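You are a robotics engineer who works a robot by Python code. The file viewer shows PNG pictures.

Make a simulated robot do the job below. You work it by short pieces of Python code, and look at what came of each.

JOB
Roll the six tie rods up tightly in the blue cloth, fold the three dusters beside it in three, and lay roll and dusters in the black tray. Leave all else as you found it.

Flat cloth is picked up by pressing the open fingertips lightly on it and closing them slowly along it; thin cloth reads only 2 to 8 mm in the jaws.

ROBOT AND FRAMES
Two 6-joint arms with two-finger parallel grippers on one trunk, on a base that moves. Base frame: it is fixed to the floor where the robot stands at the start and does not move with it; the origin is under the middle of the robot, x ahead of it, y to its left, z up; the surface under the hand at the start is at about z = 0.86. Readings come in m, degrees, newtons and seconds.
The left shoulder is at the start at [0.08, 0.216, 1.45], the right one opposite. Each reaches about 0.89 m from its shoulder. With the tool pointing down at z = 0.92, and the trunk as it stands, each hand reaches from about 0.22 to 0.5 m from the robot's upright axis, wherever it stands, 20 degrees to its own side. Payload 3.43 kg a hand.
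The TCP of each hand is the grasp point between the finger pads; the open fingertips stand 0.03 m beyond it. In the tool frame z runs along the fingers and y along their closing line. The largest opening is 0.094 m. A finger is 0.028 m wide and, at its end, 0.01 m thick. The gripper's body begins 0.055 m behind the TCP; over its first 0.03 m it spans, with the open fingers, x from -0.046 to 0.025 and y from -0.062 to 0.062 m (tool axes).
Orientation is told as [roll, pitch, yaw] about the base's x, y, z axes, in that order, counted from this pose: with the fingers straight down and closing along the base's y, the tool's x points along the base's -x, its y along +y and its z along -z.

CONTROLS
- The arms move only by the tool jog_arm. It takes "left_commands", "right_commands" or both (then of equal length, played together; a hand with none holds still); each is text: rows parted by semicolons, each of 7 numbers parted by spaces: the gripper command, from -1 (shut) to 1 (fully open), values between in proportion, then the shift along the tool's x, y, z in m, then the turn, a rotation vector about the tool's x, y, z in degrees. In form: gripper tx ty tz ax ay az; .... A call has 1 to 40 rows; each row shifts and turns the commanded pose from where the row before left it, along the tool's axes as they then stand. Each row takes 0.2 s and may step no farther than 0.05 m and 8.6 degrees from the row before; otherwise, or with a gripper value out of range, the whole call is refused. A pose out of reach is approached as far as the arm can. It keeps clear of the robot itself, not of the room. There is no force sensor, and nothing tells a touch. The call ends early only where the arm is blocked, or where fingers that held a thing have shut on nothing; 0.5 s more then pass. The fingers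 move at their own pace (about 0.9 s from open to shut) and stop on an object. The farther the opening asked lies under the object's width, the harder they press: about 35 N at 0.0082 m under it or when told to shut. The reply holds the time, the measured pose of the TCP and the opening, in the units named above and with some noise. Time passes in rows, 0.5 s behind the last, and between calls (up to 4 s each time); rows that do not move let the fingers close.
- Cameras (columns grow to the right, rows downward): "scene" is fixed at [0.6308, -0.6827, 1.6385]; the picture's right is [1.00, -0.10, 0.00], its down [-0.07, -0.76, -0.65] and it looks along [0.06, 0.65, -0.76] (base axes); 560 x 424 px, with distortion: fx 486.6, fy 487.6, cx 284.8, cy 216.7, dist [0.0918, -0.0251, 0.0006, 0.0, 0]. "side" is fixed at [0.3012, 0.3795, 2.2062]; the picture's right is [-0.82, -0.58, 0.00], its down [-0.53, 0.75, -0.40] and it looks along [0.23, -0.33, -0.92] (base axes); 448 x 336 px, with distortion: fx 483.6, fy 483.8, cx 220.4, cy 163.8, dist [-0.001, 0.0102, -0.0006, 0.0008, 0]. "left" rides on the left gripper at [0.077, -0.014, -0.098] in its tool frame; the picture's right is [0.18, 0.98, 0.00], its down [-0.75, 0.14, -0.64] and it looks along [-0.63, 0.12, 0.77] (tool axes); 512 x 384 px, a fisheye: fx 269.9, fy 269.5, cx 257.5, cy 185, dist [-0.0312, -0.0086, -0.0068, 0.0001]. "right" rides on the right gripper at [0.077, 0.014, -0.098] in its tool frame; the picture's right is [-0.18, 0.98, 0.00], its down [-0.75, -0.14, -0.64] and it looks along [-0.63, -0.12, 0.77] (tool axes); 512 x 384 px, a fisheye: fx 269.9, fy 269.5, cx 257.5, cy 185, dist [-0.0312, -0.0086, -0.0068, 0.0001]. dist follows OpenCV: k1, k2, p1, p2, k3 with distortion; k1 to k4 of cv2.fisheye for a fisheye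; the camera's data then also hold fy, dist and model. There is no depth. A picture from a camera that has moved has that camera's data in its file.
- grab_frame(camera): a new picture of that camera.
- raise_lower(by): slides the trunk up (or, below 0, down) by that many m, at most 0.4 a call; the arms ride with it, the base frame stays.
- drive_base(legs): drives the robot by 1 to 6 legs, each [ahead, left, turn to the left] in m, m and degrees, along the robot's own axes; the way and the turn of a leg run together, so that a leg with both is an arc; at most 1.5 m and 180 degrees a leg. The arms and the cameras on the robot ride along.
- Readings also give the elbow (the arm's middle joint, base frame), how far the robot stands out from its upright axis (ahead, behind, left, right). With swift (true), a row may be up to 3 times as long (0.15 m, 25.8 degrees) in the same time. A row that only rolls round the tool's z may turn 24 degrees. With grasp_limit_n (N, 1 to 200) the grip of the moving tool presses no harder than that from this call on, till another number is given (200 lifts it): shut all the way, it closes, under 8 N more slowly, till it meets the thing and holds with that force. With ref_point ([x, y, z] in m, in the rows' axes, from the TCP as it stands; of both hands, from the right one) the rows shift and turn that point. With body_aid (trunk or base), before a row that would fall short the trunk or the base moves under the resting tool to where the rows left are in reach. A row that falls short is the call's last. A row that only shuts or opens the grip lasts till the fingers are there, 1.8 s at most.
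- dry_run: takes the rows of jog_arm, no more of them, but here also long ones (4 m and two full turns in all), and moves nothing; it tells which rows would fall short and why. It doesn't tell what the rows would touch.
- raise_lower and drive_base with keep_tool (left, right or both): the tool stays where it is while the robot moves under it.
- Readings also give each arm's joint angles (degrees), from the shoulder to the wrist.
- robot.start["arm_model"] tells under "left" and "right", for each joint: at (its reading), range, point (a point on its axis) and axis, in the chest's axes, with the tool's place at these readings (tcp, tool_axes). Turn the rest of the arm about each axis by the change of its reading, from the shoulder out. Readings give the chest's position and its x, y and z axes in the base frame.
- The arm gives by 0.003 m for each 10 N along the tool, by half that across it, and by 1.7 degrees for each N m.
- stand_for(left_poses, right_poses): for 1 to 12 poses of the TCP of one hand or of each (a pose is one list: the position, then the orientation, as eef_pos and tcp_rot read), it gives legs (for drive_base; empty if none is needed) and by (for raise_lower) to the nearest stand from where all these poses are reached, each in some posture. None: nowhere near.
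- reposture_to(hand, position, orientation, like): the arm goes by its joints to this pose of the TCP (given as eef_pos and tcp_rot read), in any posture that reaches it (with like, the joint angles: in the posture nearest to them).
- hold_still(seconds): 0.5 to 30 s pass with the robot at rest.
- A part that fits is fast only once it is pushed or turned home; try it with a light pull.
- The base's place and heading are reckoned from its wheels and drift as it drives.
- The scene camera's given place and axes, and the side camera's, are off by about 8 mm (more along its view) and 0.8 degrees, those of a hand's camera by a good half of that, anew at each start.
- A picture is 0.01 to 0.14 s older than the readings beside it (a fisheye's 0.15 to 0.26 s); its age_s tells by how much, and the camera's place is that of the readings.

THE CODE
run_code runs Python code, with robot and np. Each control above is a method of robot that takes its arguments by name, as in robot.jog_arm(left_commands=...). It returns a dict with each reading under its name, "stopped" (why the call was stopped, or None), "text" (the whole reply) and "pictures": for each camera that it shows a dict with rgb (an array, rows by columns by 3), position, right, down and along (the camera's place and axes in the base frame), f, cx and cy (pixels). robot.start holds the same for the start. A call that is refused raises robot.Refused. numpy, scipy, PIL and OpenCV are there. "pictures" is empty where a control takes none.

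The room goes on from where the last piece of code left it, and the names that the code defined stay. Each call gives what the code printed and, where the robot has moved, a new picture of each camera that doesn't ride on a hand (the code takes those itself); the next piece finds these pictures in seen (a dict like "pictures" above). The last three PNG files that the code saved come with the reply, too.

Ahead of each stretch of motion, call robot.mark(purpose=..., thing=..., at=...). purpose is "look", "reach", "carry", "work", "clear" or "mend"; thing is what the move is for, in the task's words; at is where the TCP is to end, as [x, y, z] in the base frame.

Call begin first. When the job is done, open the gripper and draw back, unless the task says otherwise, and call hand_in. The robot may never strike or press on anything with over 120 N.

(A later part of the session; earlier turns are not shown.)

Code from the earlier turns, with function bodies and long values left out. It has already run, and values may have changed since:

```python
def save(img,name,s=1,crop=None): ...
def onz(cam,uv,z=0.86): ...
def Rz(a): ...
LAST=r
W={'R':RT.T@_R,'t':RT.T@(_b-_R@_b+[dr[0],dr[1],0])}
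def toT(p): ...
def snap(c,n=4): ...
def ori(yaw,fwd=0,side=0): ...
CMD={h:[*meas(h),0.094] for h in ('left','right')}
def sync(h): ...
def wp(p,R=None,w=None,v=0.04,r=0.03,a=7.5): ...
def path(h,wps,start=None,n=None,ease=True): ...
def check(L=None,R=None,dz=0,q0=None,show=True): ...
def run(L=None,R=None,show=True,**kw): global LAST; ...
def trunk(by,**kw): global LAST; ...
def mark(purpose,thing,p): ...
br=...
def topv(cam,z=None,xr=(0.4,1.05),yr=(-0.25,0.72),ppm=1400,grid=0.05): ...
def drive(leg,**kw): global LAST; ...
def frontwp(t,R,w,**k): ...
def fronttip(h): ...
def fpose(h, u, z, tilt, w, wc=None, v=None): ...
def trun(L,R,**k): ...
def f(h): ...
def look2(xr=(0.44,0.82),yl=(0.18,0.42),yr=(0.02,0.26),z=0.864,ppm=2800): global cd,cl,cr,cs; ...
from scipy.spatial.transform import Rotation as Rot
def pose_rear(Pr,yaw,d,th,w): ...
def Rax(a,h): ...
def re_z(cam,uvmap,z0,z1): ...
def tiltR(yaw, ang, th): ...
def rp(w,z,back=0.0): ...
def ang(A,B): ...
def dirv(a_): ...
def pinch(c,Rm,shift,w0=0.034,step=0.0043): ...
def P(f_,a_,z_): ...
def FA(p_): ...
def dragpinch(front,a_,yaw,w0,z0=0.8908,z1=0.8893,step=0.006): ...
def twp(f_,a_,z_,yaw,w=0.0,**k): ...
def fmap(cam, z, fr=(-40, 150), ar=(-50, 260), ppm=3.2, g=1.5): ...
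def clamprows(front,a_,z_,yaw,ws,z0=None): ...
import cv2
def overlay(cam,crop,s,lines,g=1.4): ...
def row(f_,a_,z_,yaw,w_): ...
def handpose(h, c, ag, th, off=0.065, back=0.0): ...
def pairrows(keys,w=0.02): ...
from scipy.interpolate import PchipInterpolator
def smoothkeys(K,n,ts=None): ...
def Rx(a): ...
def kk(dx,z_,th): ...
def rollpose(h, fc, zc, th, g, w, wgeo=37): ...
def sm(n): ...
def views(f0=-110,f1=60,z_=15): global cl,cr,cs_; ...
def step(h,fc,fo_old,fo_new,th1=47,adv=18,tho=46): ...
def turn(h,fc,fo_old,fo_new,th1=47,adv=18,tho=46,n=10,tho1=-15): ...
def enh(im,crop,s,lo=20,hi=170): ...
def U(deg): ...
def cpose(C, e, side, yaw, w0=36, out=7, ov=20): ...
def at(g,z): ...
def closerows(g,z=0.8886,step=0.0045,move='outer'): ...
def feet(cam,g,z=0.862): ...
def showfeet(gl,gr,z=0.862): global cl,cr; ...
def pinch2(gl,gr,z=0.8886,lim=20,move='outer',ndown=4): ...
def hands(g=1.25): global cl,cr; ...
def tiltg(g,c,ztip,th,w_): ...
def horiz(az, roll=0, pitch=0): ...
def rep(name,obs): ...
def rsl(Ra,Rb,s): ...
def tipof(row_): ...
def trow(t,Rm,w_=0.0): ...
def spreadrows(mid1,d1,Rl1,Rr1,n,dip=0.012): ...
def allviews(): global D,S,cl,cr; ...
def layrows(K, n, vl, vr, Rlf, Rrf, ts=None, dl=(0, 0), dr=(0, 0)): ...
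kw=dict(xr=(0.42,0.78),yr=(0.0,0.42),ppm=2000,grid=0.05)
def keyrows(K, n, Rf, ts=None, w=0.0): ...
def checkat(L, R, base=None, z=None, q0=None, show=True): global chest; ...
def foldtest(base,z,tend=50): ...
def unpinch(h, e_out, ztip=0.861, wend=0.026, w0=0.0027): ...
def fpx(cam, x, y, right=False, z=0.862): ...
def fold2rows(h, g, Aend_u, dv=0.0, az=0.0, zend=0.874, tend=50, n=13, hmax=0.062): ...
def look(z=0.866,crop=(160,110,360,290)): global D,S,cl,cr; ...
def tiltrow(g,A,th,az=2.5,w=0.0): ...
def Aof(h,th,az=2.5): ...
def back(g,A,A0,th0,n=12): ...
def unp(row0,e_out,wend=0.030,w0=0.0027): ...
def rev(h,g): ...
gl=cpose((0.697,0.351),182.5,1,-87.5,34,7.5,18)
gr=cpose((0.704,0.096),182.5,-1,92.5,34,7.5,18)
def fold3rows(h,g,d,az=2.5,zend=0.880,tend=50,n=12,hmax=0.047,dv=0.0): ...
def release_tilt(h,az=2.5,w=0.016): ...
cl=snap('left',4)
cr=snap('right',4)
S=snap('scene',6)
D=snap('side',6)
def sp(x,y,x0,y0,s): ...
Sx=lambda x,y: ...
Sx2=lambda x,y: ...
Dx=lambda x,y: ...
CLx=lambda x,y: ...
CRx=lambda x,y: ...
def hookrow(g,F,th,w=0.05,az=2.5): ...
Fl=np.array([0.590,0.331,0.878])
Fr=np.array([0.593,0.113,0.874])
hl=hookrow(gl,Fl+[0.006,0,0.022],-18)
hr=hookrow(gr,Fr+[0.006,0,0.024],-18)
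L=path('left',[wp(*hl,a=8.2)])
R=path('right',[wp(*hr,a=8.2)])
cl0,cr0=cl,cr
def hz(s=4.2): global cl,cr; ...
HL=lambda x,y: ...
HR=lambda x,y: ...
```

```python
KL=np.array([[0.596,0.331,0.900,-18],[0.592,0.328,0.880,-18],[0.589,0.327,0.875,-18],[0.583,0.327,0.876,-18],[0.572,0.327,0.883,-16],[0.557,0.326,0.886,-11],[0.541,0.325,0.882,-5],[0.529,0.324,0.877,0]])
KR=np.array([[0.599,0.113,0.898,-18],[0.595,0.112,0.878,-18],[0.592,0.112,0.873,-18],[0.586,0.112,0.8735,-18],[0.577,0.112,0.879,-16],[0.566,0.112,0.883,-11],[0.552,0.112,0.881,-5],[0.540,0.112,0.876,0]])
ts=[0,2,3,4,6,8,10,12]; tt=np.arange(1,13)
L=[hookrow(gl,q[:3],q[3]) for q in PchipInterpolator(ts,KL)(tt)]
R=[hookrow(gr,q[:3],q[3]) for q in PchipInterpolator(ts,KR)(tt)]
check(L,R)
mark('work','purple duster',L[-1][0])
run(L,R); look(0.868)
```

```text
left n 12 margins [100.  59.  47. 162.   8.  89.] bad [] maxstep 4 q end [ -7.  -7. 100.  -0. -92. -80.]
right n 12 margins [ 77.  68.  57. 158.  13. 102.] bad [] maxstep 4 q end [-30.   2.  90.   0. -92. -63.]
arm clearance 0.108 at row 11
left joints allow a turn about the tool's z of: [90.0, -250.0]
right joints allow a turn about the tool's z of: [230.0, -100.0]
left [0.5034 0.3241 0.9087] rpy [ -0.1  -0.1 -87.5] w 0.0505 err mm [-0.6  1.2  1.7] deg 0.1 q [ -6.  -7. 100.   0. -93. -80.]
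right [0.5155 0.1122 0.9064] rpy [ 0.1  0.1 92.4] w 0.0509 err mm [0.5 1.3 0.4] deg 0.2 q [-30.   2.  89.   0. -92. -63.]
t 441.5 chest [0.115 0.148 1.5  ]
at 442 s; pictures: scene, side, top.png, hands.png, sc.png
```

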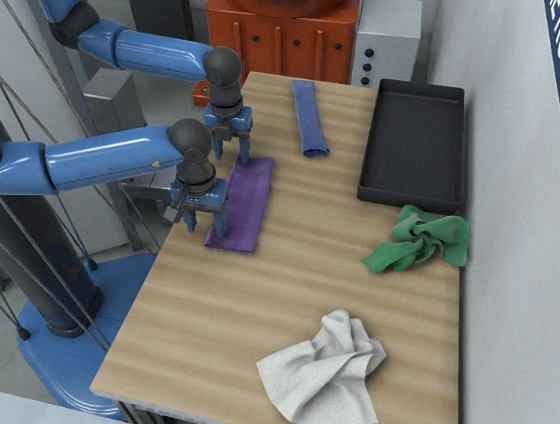

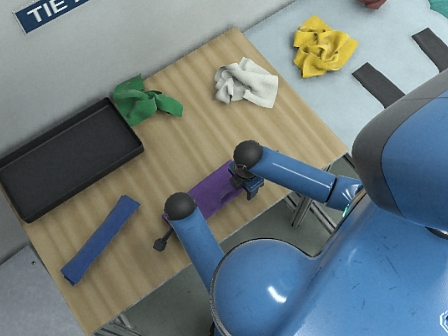

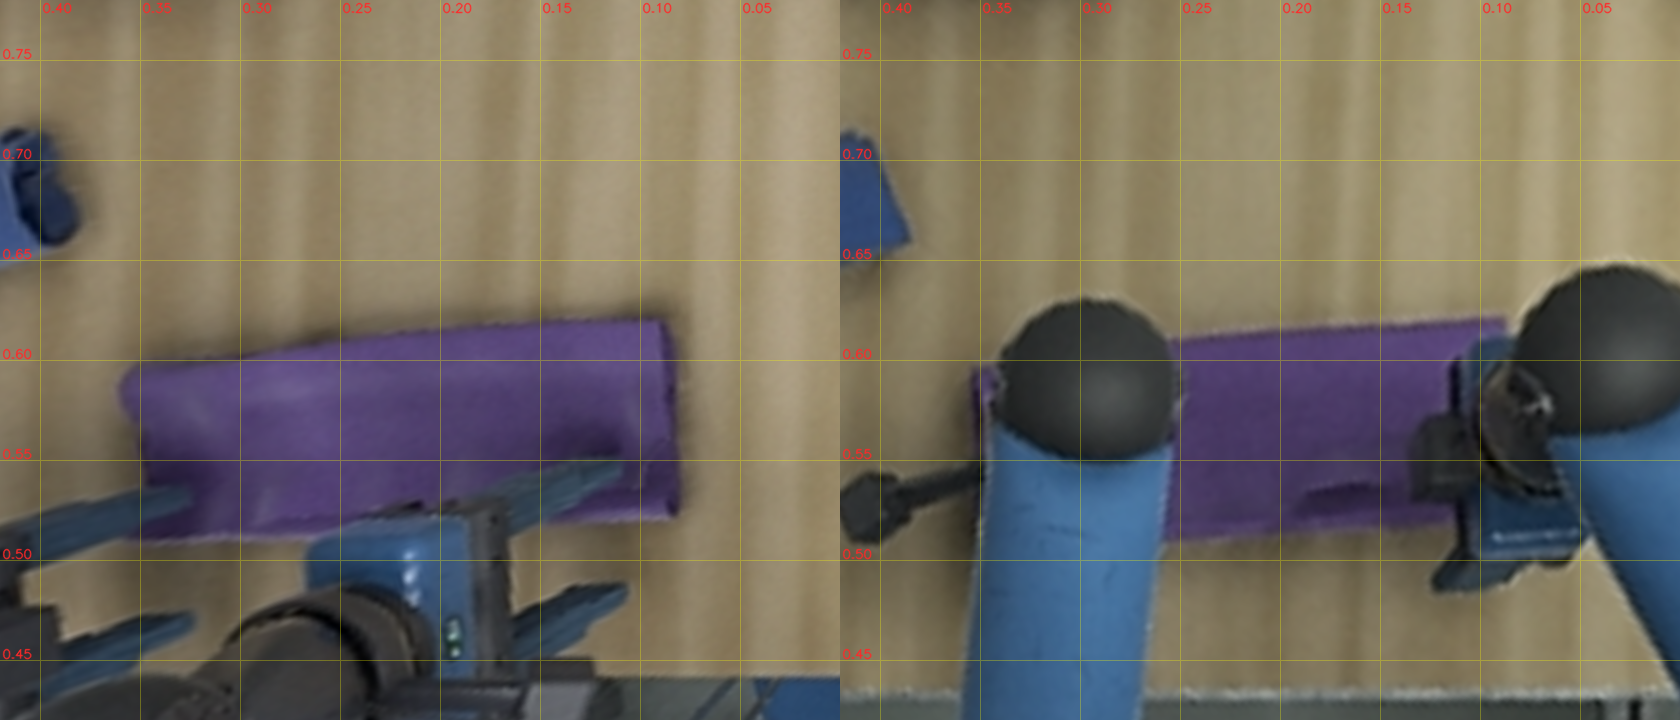

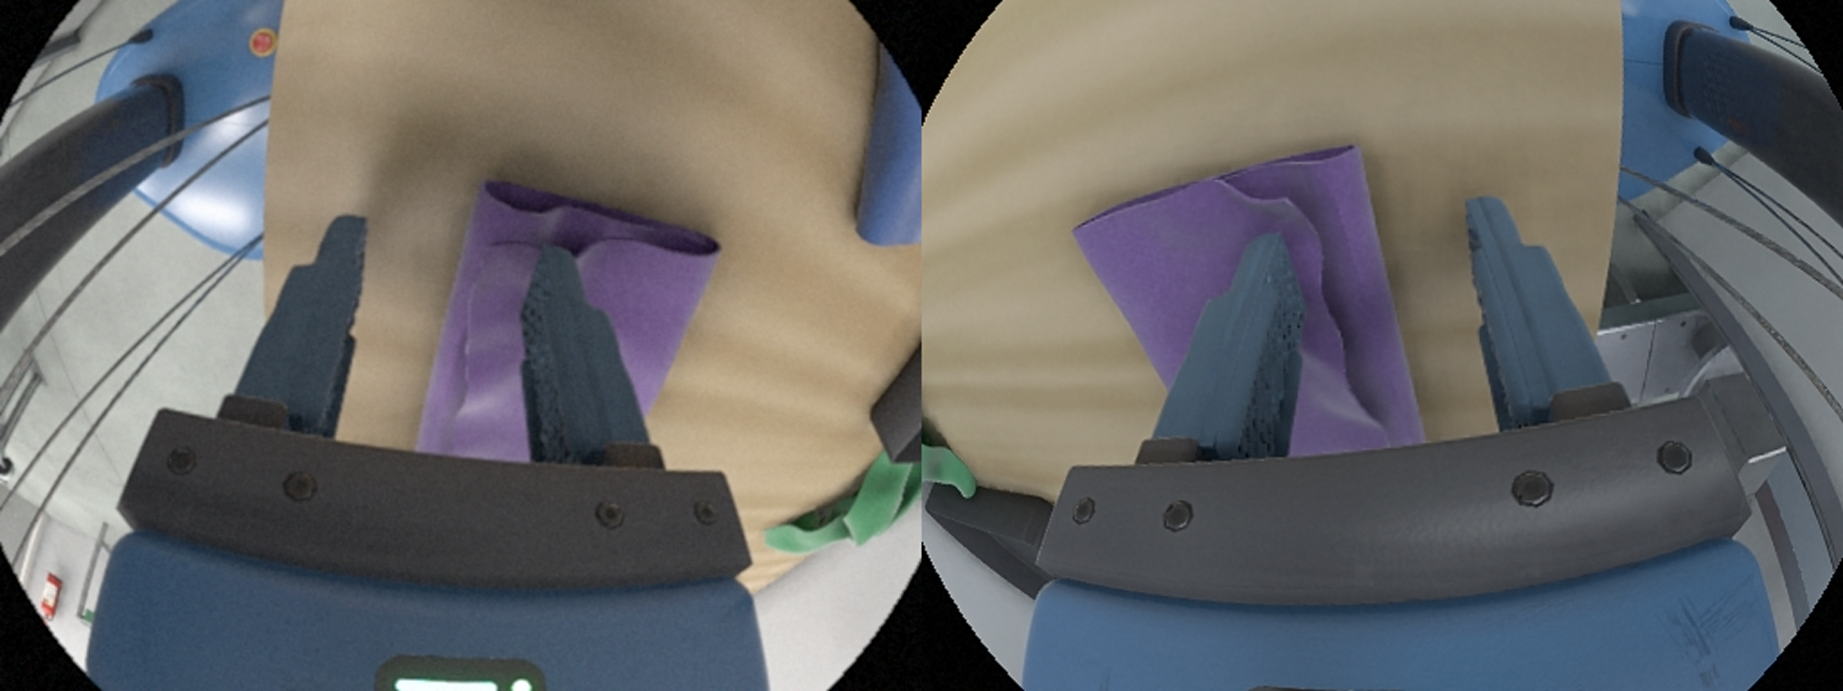

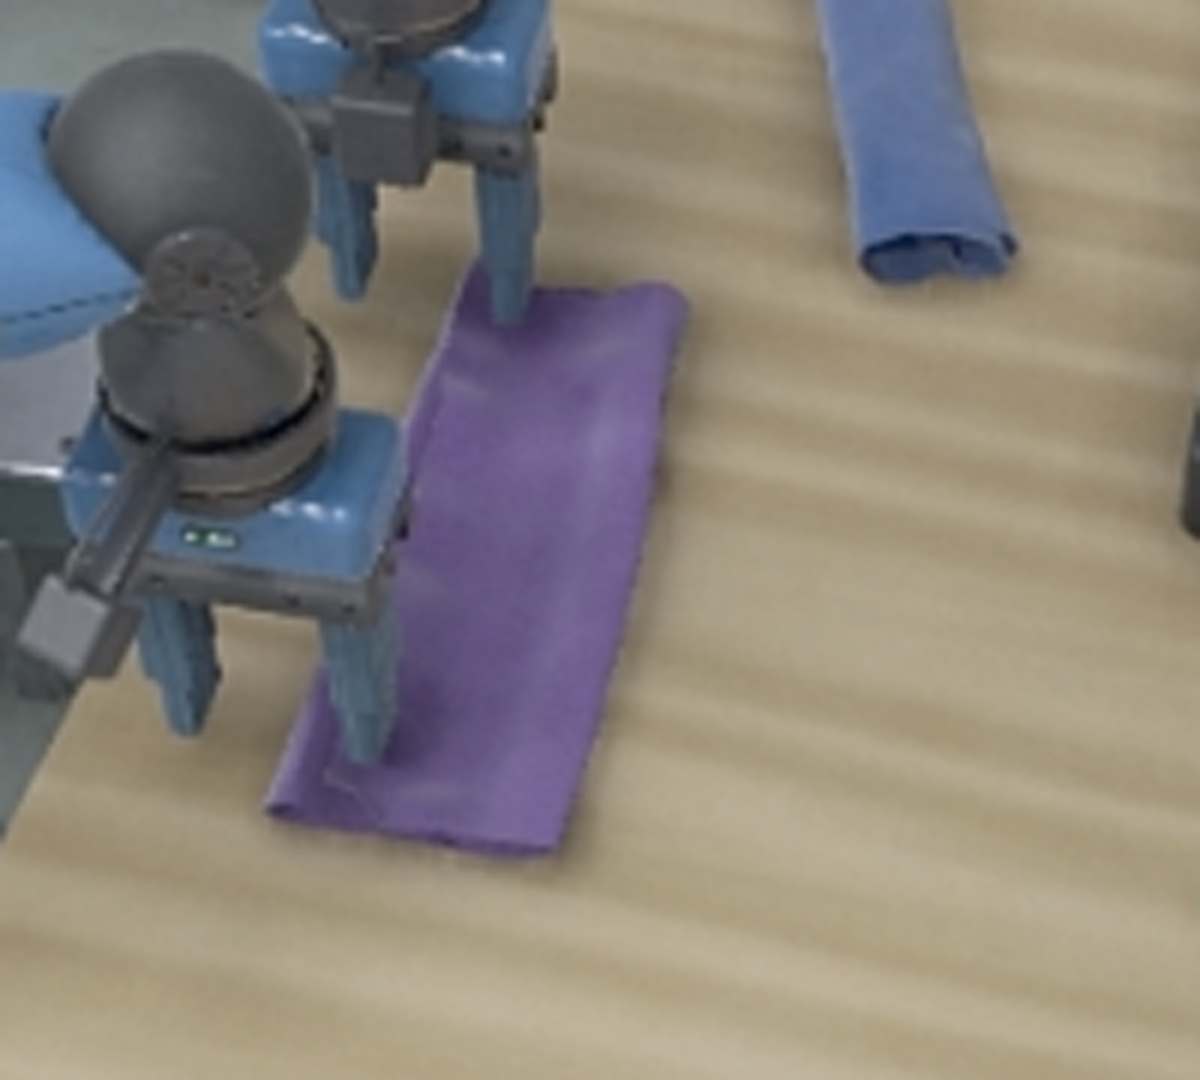

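```python
S=snap('scene',8); D=snap('side',8)
k4=dict(xr=(0.64,0.96),yr=(-0.27,0.05),ppm=2700,grid=0.05)
save(np.hstack([topv(S,z=0.865,**k4),topv(D,z=0.865,**k4)]),'top.png')
save(enh(S['rgb'],(245,298,405,424),8,90,235),'sc.png')
save(enh(D['rgb'],(200,45,295,120),13,110,245),'d.png')
```

```text
at 442 s; pictures: top.png, sc.png, d.png
```

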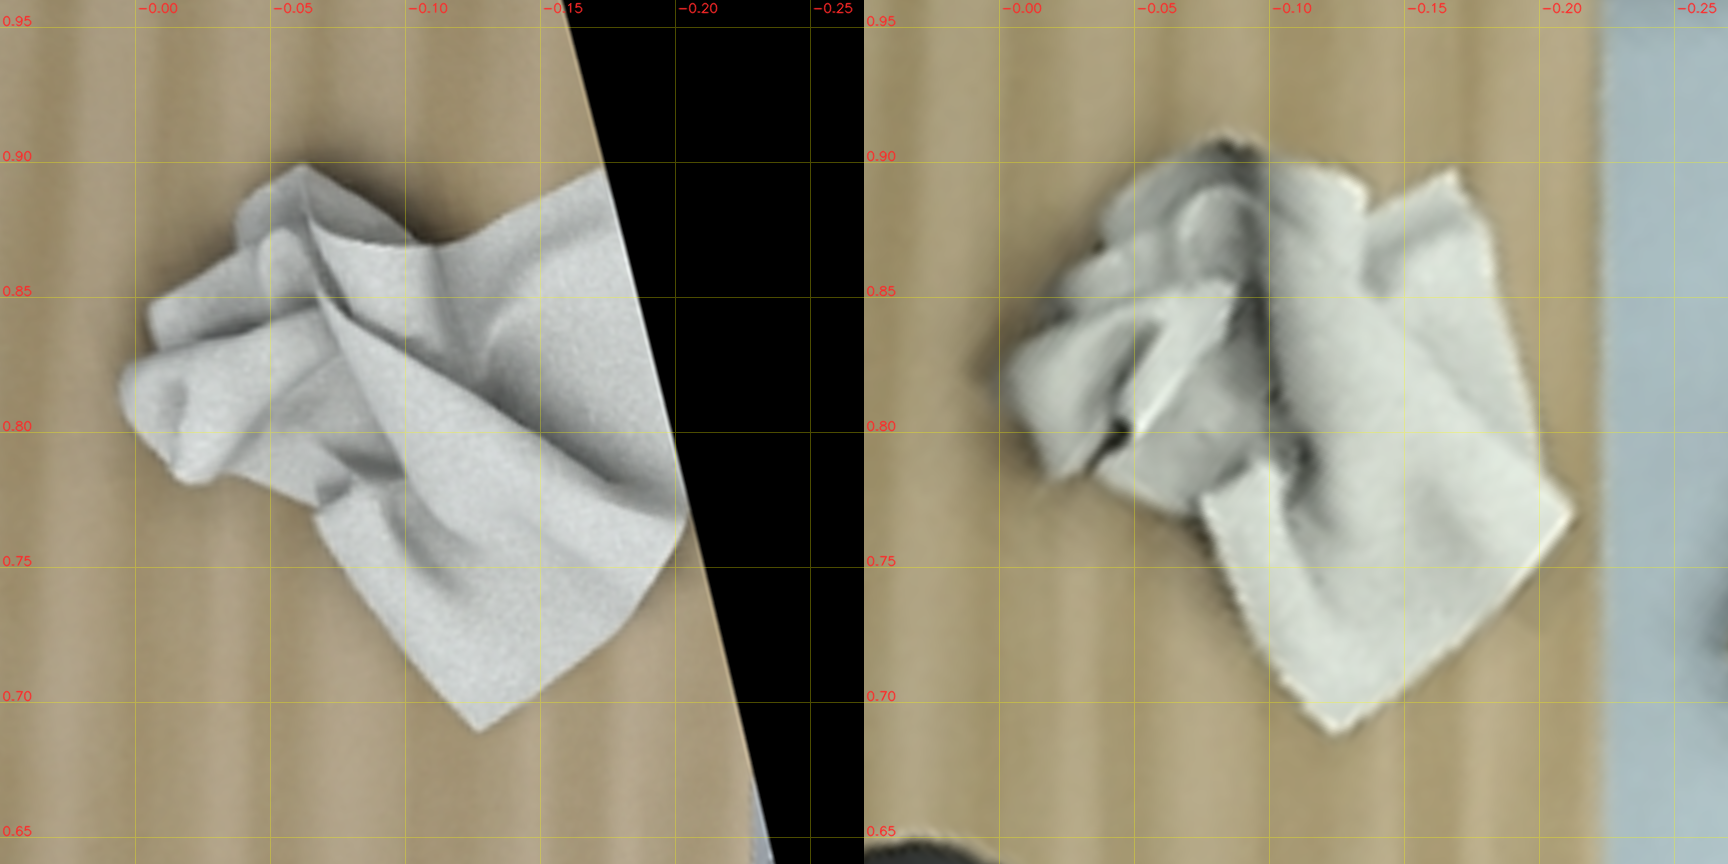

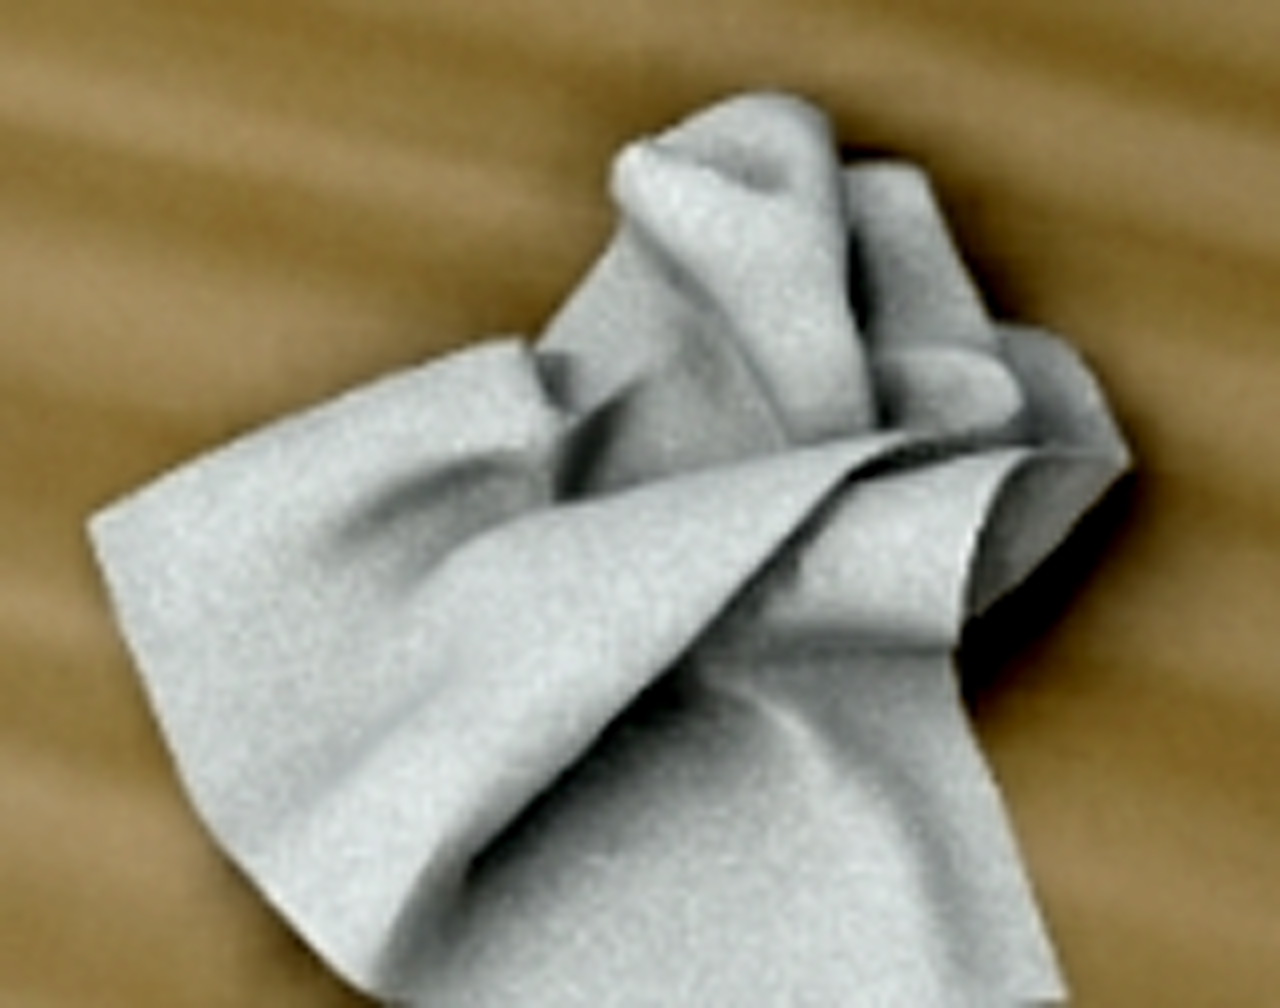

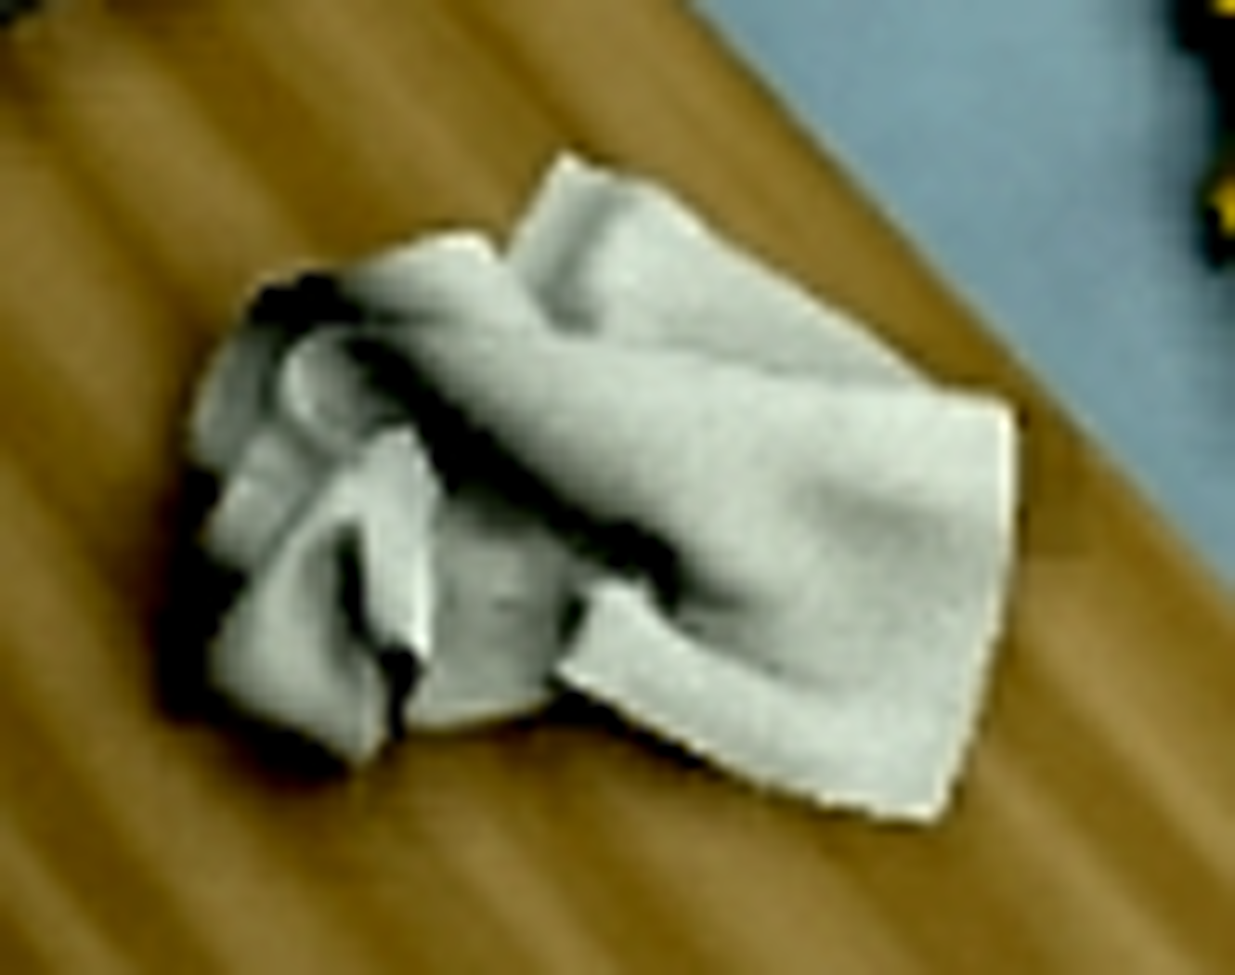

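```python
gA=cpose((0.686,-0.128),-48,1,-138,34,7.5,18); gB=cpose((0.893,-0.169),-158,-1,-68,34,7.5,18)
print(gA['c'],gB['c'])
def tst(base,z):
    L=[[at(gB,zz),gB['R'],0] for zz in (0.95,0.92,0.8886)]; R=[[at(gA,zz),gA['R'],0] for zz in (0.95,0.92,0.8886)]
    print(base,z,'legs',[round(float(np.hypot(base[0]-a,base[1]-b)),3) for a,b in ((0.465,-0.19),(0.29,-0.26))])
    return checkat(L,R,base,z,q0={'left':np.array([-20,30,60,0,-80,-20.]),'right':np.array([20,30,60,0,-80,80.])})
for base,z in (((0.24,0.12,-50),1.5),((0.24,0.12,-50),1.44),((0.24,0.11,-45),1.44),((0.23,0.11,-50),1.42),((0.24,0.11,-40),1.42)): tst(base,z)
print(LAST['text'])
```

```text
[ 0.7054 -0.1435  0.    ] [ 0.8688 -0.1745  0.    ]
(0.24, 0.12, -50) 1.5 legs [0.383, 0.383]
left n 3 margins [ 99.  74.   5. 164.  32. 146.] bad [2] maxstep 28 q end [  8.  50.   7.  -0. -57. -26.]
right n 3 margins [ 63.  76.  17. 164.  40.  40.] bad [1, 2] maxstep 9 q end [-44.  46.  19.   0. -65. 132.]
arm clearance -0.011 at row 0
(0.24, 0.12, -50) 1.44 legs [0.383, 0.383]
left n 3 margins [ 99.  88.  44. 164.  20. 146.] bad [] maxstep 8 q end [  8.  36.  46.  -0. -83. -26.]
right n 3 margins [ 63.  78.  26. 164.  25.  40.] bad [] maxstep 14 q end [-44.  46.  28.   0. -74. 132.]
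arm clearance -0.017 at row 0
(0.24, 0.11, -45) 1.44 legs [0.375, 0.373]
left n 3 margins [104.  84.  38. 164.  22. 146.] bad [] maxstep 10 q end [  3.  40.  40.  -0. -80. -26.]
right n 3 margins [ 67.  85.  40. 164.  21.  39.] bad [] maxstep 9 q end [-40.  39.  42.   0. -81. 133.]
arm clearance -0.017 at row 0
(0.23, 0.11, -50) 1.42 legs [0.381, 0.375]
left n 3 margins [ 98.  88.  49. 164.  16. 145.] bad [] maxstep 7 q end [  9.  36.  51.  -0. -87. -27.]
right n 3 margins [ 62.  77.  28. 164.  23.  39.] bad [] maxstep 12 q end [-45.  47.  30.   0. -77. 133.]
arm clearance -0.021 at row 0
(0.24, 0.11, -40) 1.42 legs [0.375, 0.373]
left n 3 margins [104.  80.  33. 164.  21. 147.] bad [] maxstep 10 q end [ -3.  44.  35.  -0. -80. -25.]
right n 3 margins [ 71.  91.  54. 164.  15.  38.] bad [] maxstep 7 q end [-36.  33.  56.   0. -89. 134.]
arm clearance -0.015 at row 0
time: 441.5
left_eef_pos: [0.5838, 0.1428, 0.9087]
left_tcp_rot: [-0.1, -0.1, -106.5]
left_width: 0.0505
left_joint angles: [-6.5, -7.4, 0.0, 100.1, 0.2, -92.9, -80.4]
left_elbow: [0.298, 0.284, 1.136]
right_eef_pos: [0.5263, -0.0615, 0.9064]
right_tcp_rot: [0.1, 0.1, 73.4]
right_width: 0.0509
right_joint angles: [-29.8, 2.3, 0.0, 89.3, 0.0, -91.9, -63.2]
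right_elbow: [0.214, -0.118, 1.139]
left joints allow a turn about the tool's z of: [90.0, -250.0]
right joints allow a turn about the tool's z of: [230.0, -100.0]
trunk travel left (down, up): [-0.831, 0.009]
robot x, y, heading: [0.1581, 0.1016, -19.4]
stands out: [0.45, 0.39, 0.35, 0.34]
chest position: [0.1593, 0.103, 1.4996]
chest axes: [[0.9421, -0.3353, 0.0003], [0.3353, 0.9421, 0.0], [-0.0003, 0.0001, 1.0]]
at 442 s; pictures: none, as the robot has not moved
```

```python
def basenow():
    x,y,h=LAST['robot x, y, heading']; p=toT([x,y,0]); return p[0],p[1],h+np.degrees(np.arctan2(W['R'][1,0],W['R'][0,0]))
def legfor(b1,b0=None):
    b0=b0 or basenow(); d=Rz(-b0[2])[:2,:2]@(np.array(b1[:2])-b0[:2]); th=np.radians(b1[2]-b0[2])
    V=np.eye(2) if abs(th)<1e-6 else np.array([[np.sin(th),-(1-np.cos(th))],[1-np.cos(th),np.sin(th)]])/th
    a=np.linalg.solve(V,d); return [float(a[0]),float(a[1]),float(np.degrees(th))]
def ride(row_,b0,b1):
    # where a pose ends when the base goes from b0 to b1
    Rm=Rz(b1[2]-b0[2]); return [Rm@(row_[0]-[b0[0],b0[1],0])+[b1[0],b1[1],0],Rm@row_[1],row_[2]]
b0=basenow(); b1=(0.24,0.11,-45); print(b0,legfor(b1))
for h in CMD: print(h,ride(CMD[h],b0,b1)[0])
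print(ride([at(gA,1.0),gA['R'],0],b1,b0)[0],ride([at(gB,1.1),gB['R'],0],b1,b0)[0])
```

```text
(np.float64(0.11428478371635731), np.float64(0.14670012933028173), np.float64(-0.42080794616575545)) [0.13347864632917888, 0.015057568497612561, -44.579192053834255]
left [ 0.6413 -0.038   0.907 ]
right [ 0.5003 -0.1968  0.906 ]
[0.6237 0.2928 1.    ] [0.7618 0.3854 1.1   ]
at 442 s; pictures: none, as the robot has not moved
```

```python
L=path('left',[wp(CMD['left'][0]+[0,0,0.035],ori(-84),0.045,v=0.025,a=8.2),wp([0.62,0.375,1.11],ori(-30),0.034,a=8.2)])
R=path('right',[wp(CMD['right'][0]+[0,0,0.035],ori(86),0.045,v=0.025,a=8.2),wp([0.575,0.19,1.05],ori(0),0.034,a=8.2)])
L=path('left',[wp(CMD['left'][0]+[0,0,0.035],ori(-84),0.045,v=0.025,a=8.2),wp([0.62,0.375,1.11],ori(-30),0.034,a=8.2)],n=len(R))
check(L,R)
mark('clear','purple duster',L[-1][0])
run(L,R)
S=snap('scene',4);D=snap('side',4); cl=snap('left',2); cr=snap('right',2)
save(np.hstack([topv(S,z=0.868,**kw),topv(cr,z=0.868,**kw)]),'top.png')
S_pre,D_pre,cl_pre,cr_pre=S,D,cl,cr
mark('reach','white duster',at(gA,0.8886))
drive(legfor(b1))
for h in CMD: sync(h)
trunk(-0.06)
print(basenow())
```

```text
left n 13 margins [100.  59.  37. 164. -10.  93.] bad [8, 9, 10, 11, 12] maxstep 5 q end [   2.   17.  108.   -0. -125.  -32.]
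right n 13 margins [ 72.  68.  51. 164.   3. 111.] bad [] maxstep 8 q end [ -35.   19.   93.    0. -112.   34.]
arm clearance 0.058 at row 10
left hand out of reach, approached as far as the arm can: row 9 (row 9: joint 5 at its end (1 is at the shoulder); short by 0.016 m and 4.0 degrees)
left joints allow a turn about the tool's z of: [120.0, -220.0]
right joints allow a turn about the tool's z of: [160.0, -170.0]
left [0.5708 0.3543 1.039 ] rpy [  0.1   0.  -52.6] w 0.0369 err mm [-49.2 -20.7 -71. ] deg 22.6 q [  -1.    5.  110.    0. -115.  -51.]
right [0.557  0.1652 1.0144] rpy [-0.1  0.2 27.9] w 0.0376 err mm [-18.  -24.8 -35.6] deg 27.9 q [ -33.   13.   95.   -0. -108.    5.]
t 444.1 chest [0.116 0.148 1.5  ]
left [ 0.7162 -0.0407  1.0392] rpy [  0.1  -0.1 -95. ] w 0.0369 err mm [  96.2 -415.7  -70.8] deg 65.0 q [  -1.    5.  110.    0. -115.  -51.]
right [ 0.5783 -0.1704  1.0149] rpy [ -0.2   0.1 -14.4] w 0.0376 err mm [   3.3 -360.4  -35.1] deg 14.4 q [ -33.   13.   95.   -0. -108.    5.]
t 446.7 chest [0.241 0.114 1.5  ]
left [ 0.7171 -0.041   0.9792] rpy [  0.1  -0.1 -95. ] w 0.0369 err mm [ 0.9 -0.2  0. ] deg 0.0 q [  -1.    5.  110.    0. -115.  -51.]
right [ 0.5785 -0.1711  0.955 ] rpy [ -0.1   0.2 -14.4] w 0.0376 err mm [ 0.2 -0.7  0.1] deg 0.1 q [ -33.   13.   95.   -0. -108.    5.]
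t 448.0 chest [0.241 0.113 1.439]
(np.float64(0.2437688865904725), np.float64(0.11519906422312129), np.float64(-42.82080794616576))
at 448 s; pictures: scene, side, top.png
```

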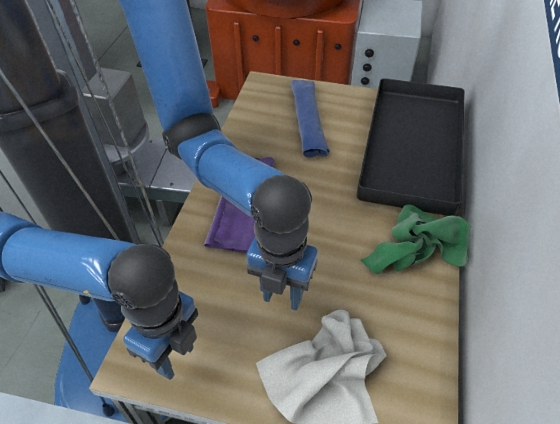

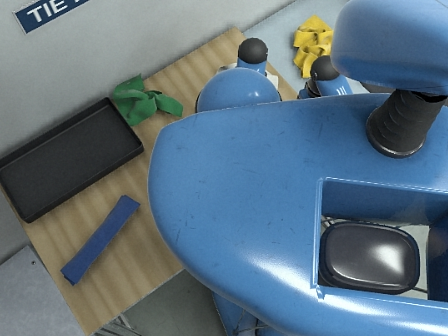

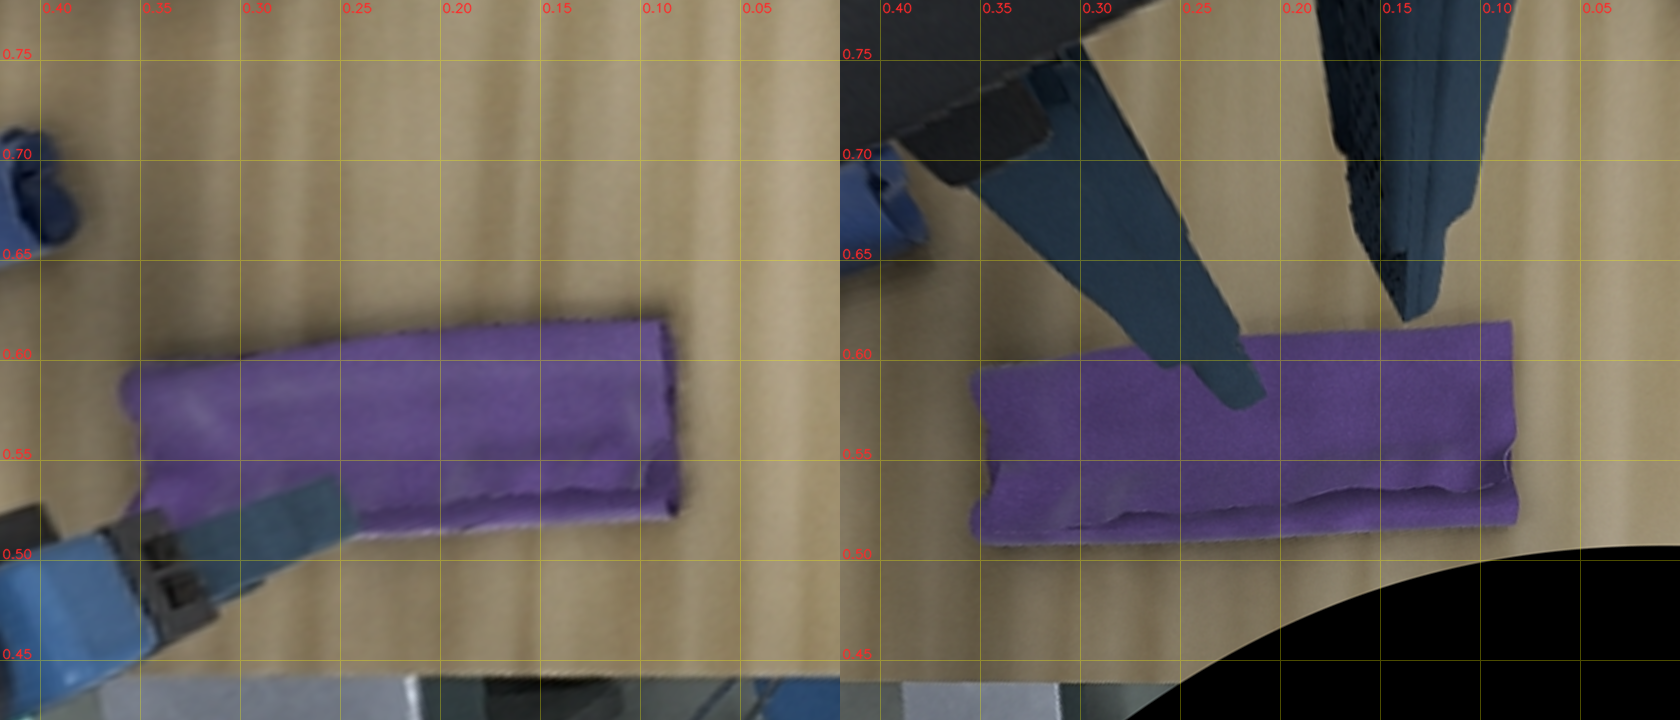

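```python
def okcheck(L,R,clr=0.005):
    import io,contextlib
    f_=io.StringIO()
    with contextlib.redirect_stdout(f_): check(L,R)
    s=f_.getvalue(); print(s,end='')
    assert s.count('bad []')==2 and float(s.split('arm clearance ')[1].split()[0])>clr,'check failed'
R=path('right',[wp(CMD['right'][0]+[0.04,0.005,0.0],ori(-62),0.036,a=8.2),wp(at(gA,0.935),gA['R'],gA['w0'],a=8.2)])
L=path('left',[wp([0.80,-0.05,0.985],ori(-82),0.034),wp([0.862,-0.095,0.975],gB['R'],0.034)],n=len(R)-3)
okcheck(L,R)
run(L,R)
cl=snap('left',3); cr=snap('right',3); S=snap('scene',3)
save(np.hstack([feet(cl,gB),feet(cr,gA)]),'hands.png')
save(np.hstack([topv(cl,z=0.862,**k4),topv(cr,z=0.862,**k4)]),'top.png')
```

```text
left n 17 margins [101.  72.  38. 164.  -0. 121.] bad [0] maxstep 4 q end [   6.   28.   76.   -0. -104.  -31.]
right n 17 margins [ 69.  80.  53. 164.   7.  39.] bad [] maxstep 8 q end [-38.  34.  58.   0. -93. 133.]
arm clearance 0.018 at row 16
Traceback (most recent call last):
  File "code211", line 9, in <module>
    okcheck(L,R)
    ~~~~~~~^^^^^
  File "code211", line 6, in okcheck
    assert s.count('bad []')==2 and float(s.split('arm clearance ')[1].split()[0])>clr,'check failed'
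           ^^^^^^^^^^^^^^^^^^^^^^^^^^^^^^^^^^^^^^^^^^^^^^^^^^^^^^^^^^^^^^^^^^^^^^^^^^^
AssertionError: check failed
at 448 s; pictures: none, as the robot has not moved
```

```python
L=path('left',[wp([0.79,-0.045,0.970],ori(-84),0.034),wp([0.865,-0.08,0.972],gB['R'],0.034)],n=10)
check(L,R)
run(L,R)
cl=snap('left',3); cr=snap('right',3); S=snap('scene',3)
save(np.hstack([feet(cl,gB),feet(cr,gA)]),'hands.png')
save(np.hstack([topv(cl,z=0.862,**k4),topv(cr,z=0.862,**k4)]),'top.png')
```

```text
left n 17 margins [ 99.  72.  38. 164.   0. 121.] bad [] maxstep 4 q end [   8.   27.   78.   -0. -105.  -33.]
right n 17 margins [ 69.  80.  53. 164.   7.  39.] bad [] maxstep 8 q end [-38.  34.  58.   0. -93. 133.]
arm clearance 0.016 at row 16
left joints allow a turn about the tool's z of: [140.0, -200.0]
right joints allow a turn about the tool's z of: [30.0, -300.0]
left [ 0.8656 -0.08    0.9711] rpy [ -0.2   0.2 -68. ] w 0.0338 err mm [ 0.6  0.  -0.9] deg 0.3 q [   8.   27.   78.    0. -105.  -33.]
right [ 0.7058 -0.144   0.9349] rpy [  -0.2   -0.1 -137.8] w 0.0338 err mm [ 0.4 -0.5 -0.1] deg 0.3 q [-38.  35.  58.   0. -93. 133.]
t 451.9 chest [0.242 0.113 1.439]
at 452 s; pictures: scene, side, hands.png, top.png
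```

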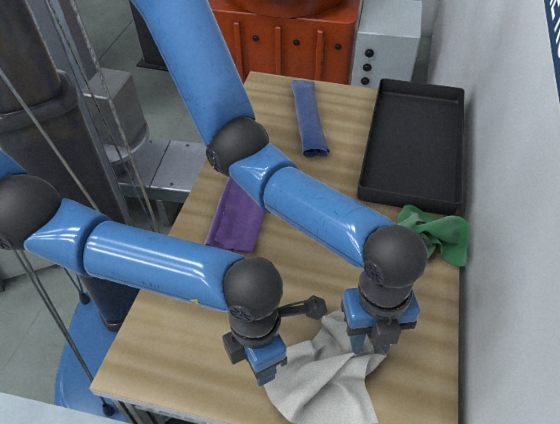

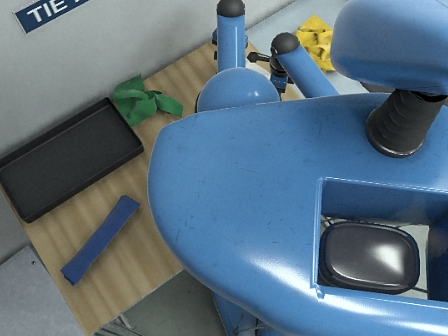

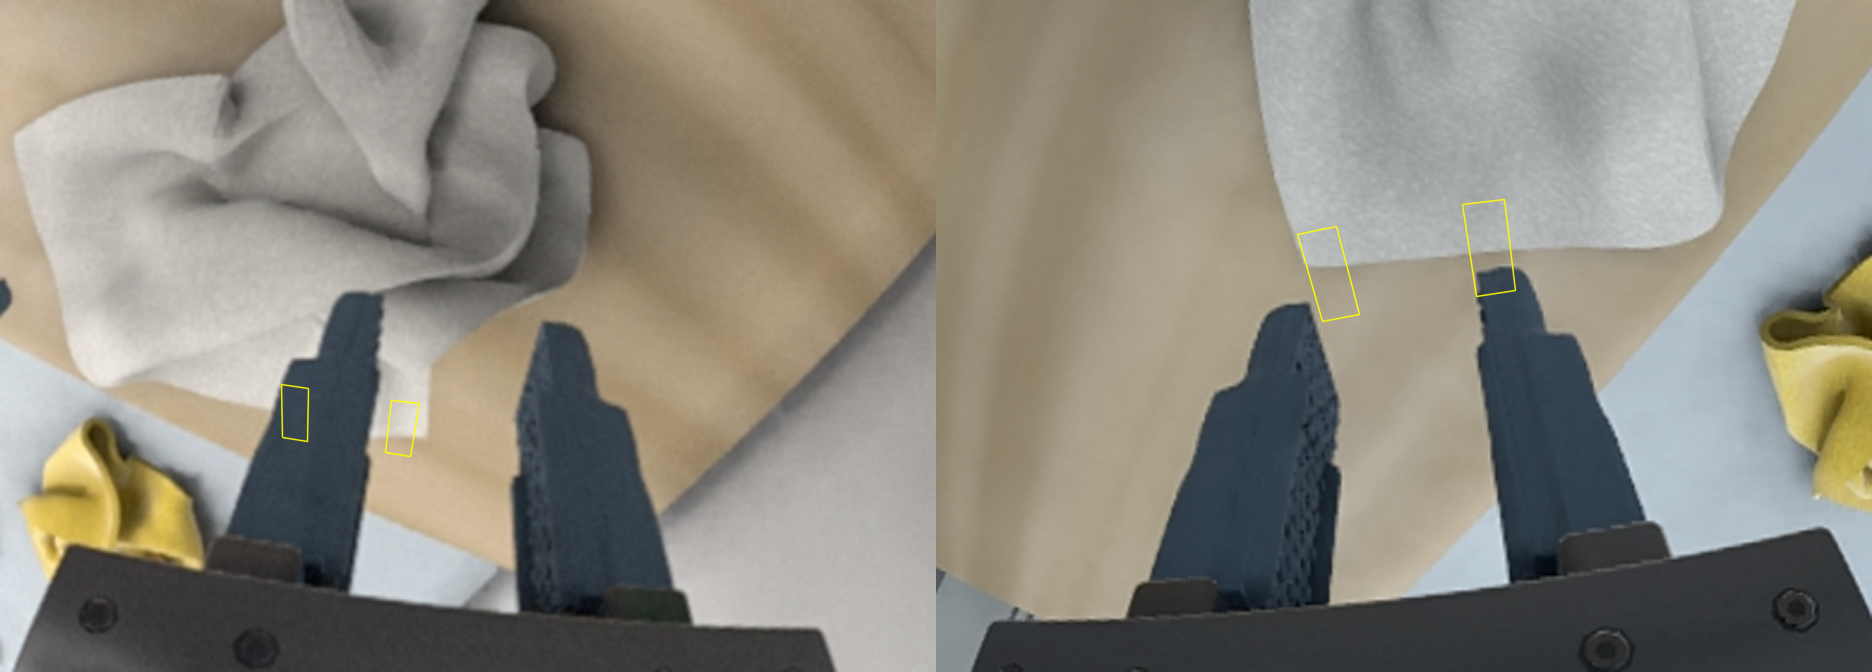

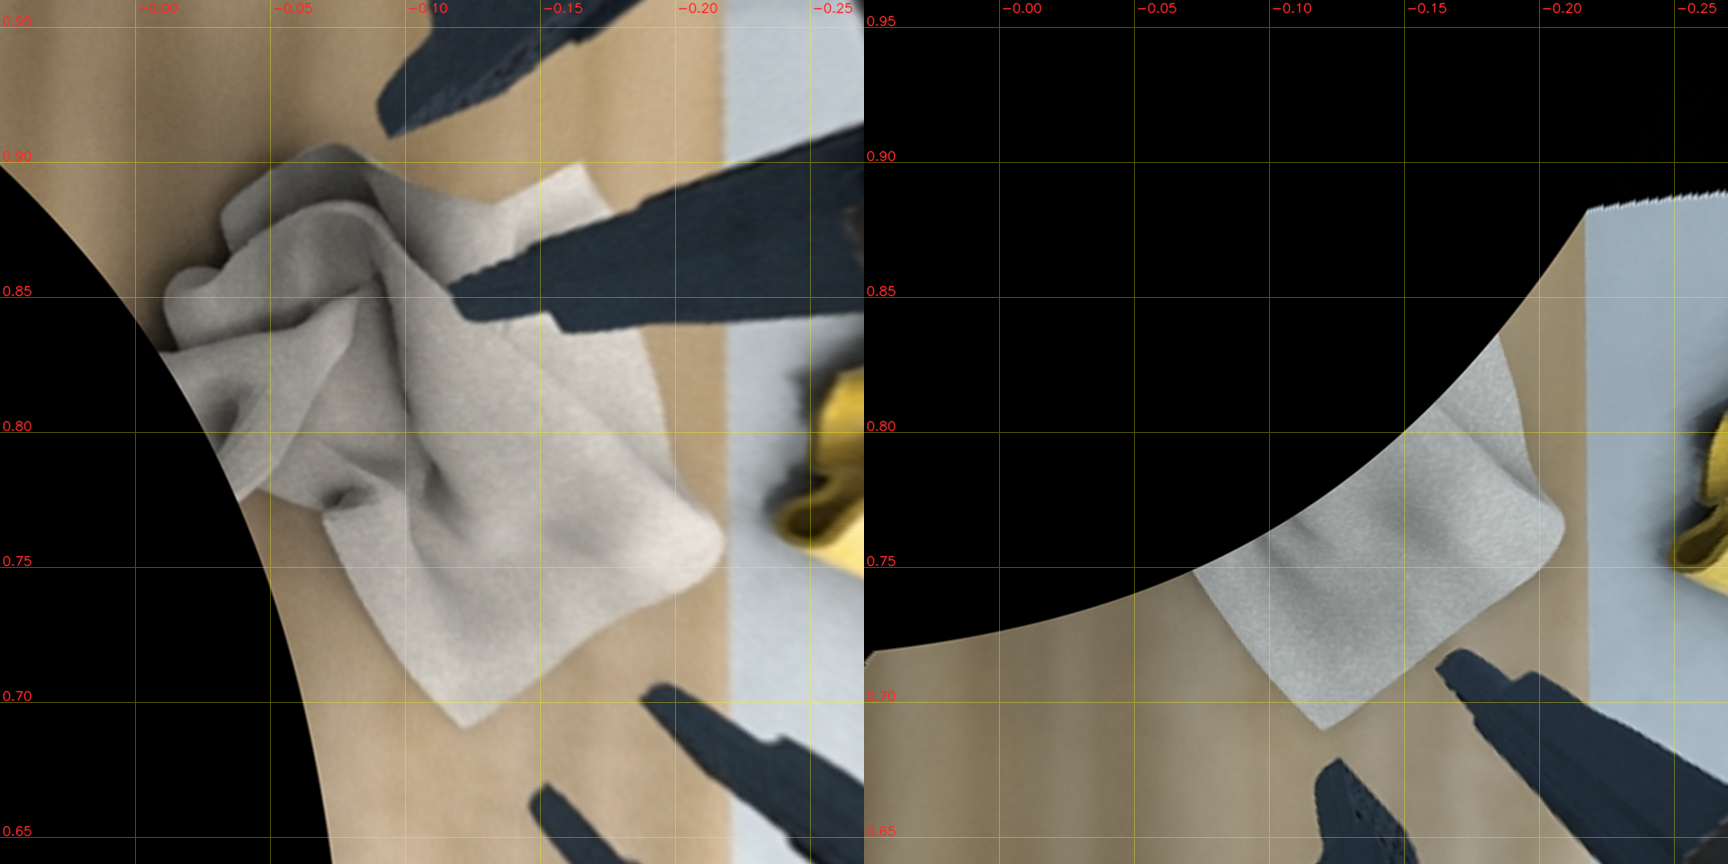

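```python
print(fpx(cr,1308,266,True).round(4),fpx(cr,1490,252,True).round(4),fpx(cl,426,438).round(4),fpx(cl,372,436).round(4),fpx(cl,268,408).round(4))
gA=cpose((0.690,-0.120),-53,1,-143,34,7.5,18); gB=cpose((0.900,-0.166),-156,-1,-66,34,7.5,18)
mark('reach','white duster',at(gA,0.8886))
pinch2(None,gA,0.8886,20,'outer',4)
hands()
```

```text
[ 0.6899 -0.1203  0.862 ] [ 0.7196 -0.1607  0.862 ] [ 0.9005 -0.1649  0.862 ] [ 0.8809 -0.1761  0.862 ] [ 0.8368 -0.1863  0.862 ]
right joints allow a turn about the tool's z of: [30.0, -310.0]
left [ 0.8649 -0.0795  0.9717] rpy [ -0.1   0.1 -68. ] w 0.0338 err mm [-0.1  0.5 -0.3] deg 0.1 q [   8.   27.   78.    0. -105.  -33.]
right [ 0.7186 -0.149   0.8913] rpy [  -0.1    0.1 -143.1] w 0.0027 err mm [1.4 0.5 2.7] deg 0.2 q [-38.  40.  40.   0. -80. 138.]
t 455.3 chest [0.241 0.114 1.439]
at 455 s; pictures: scene, side, hands.png
```

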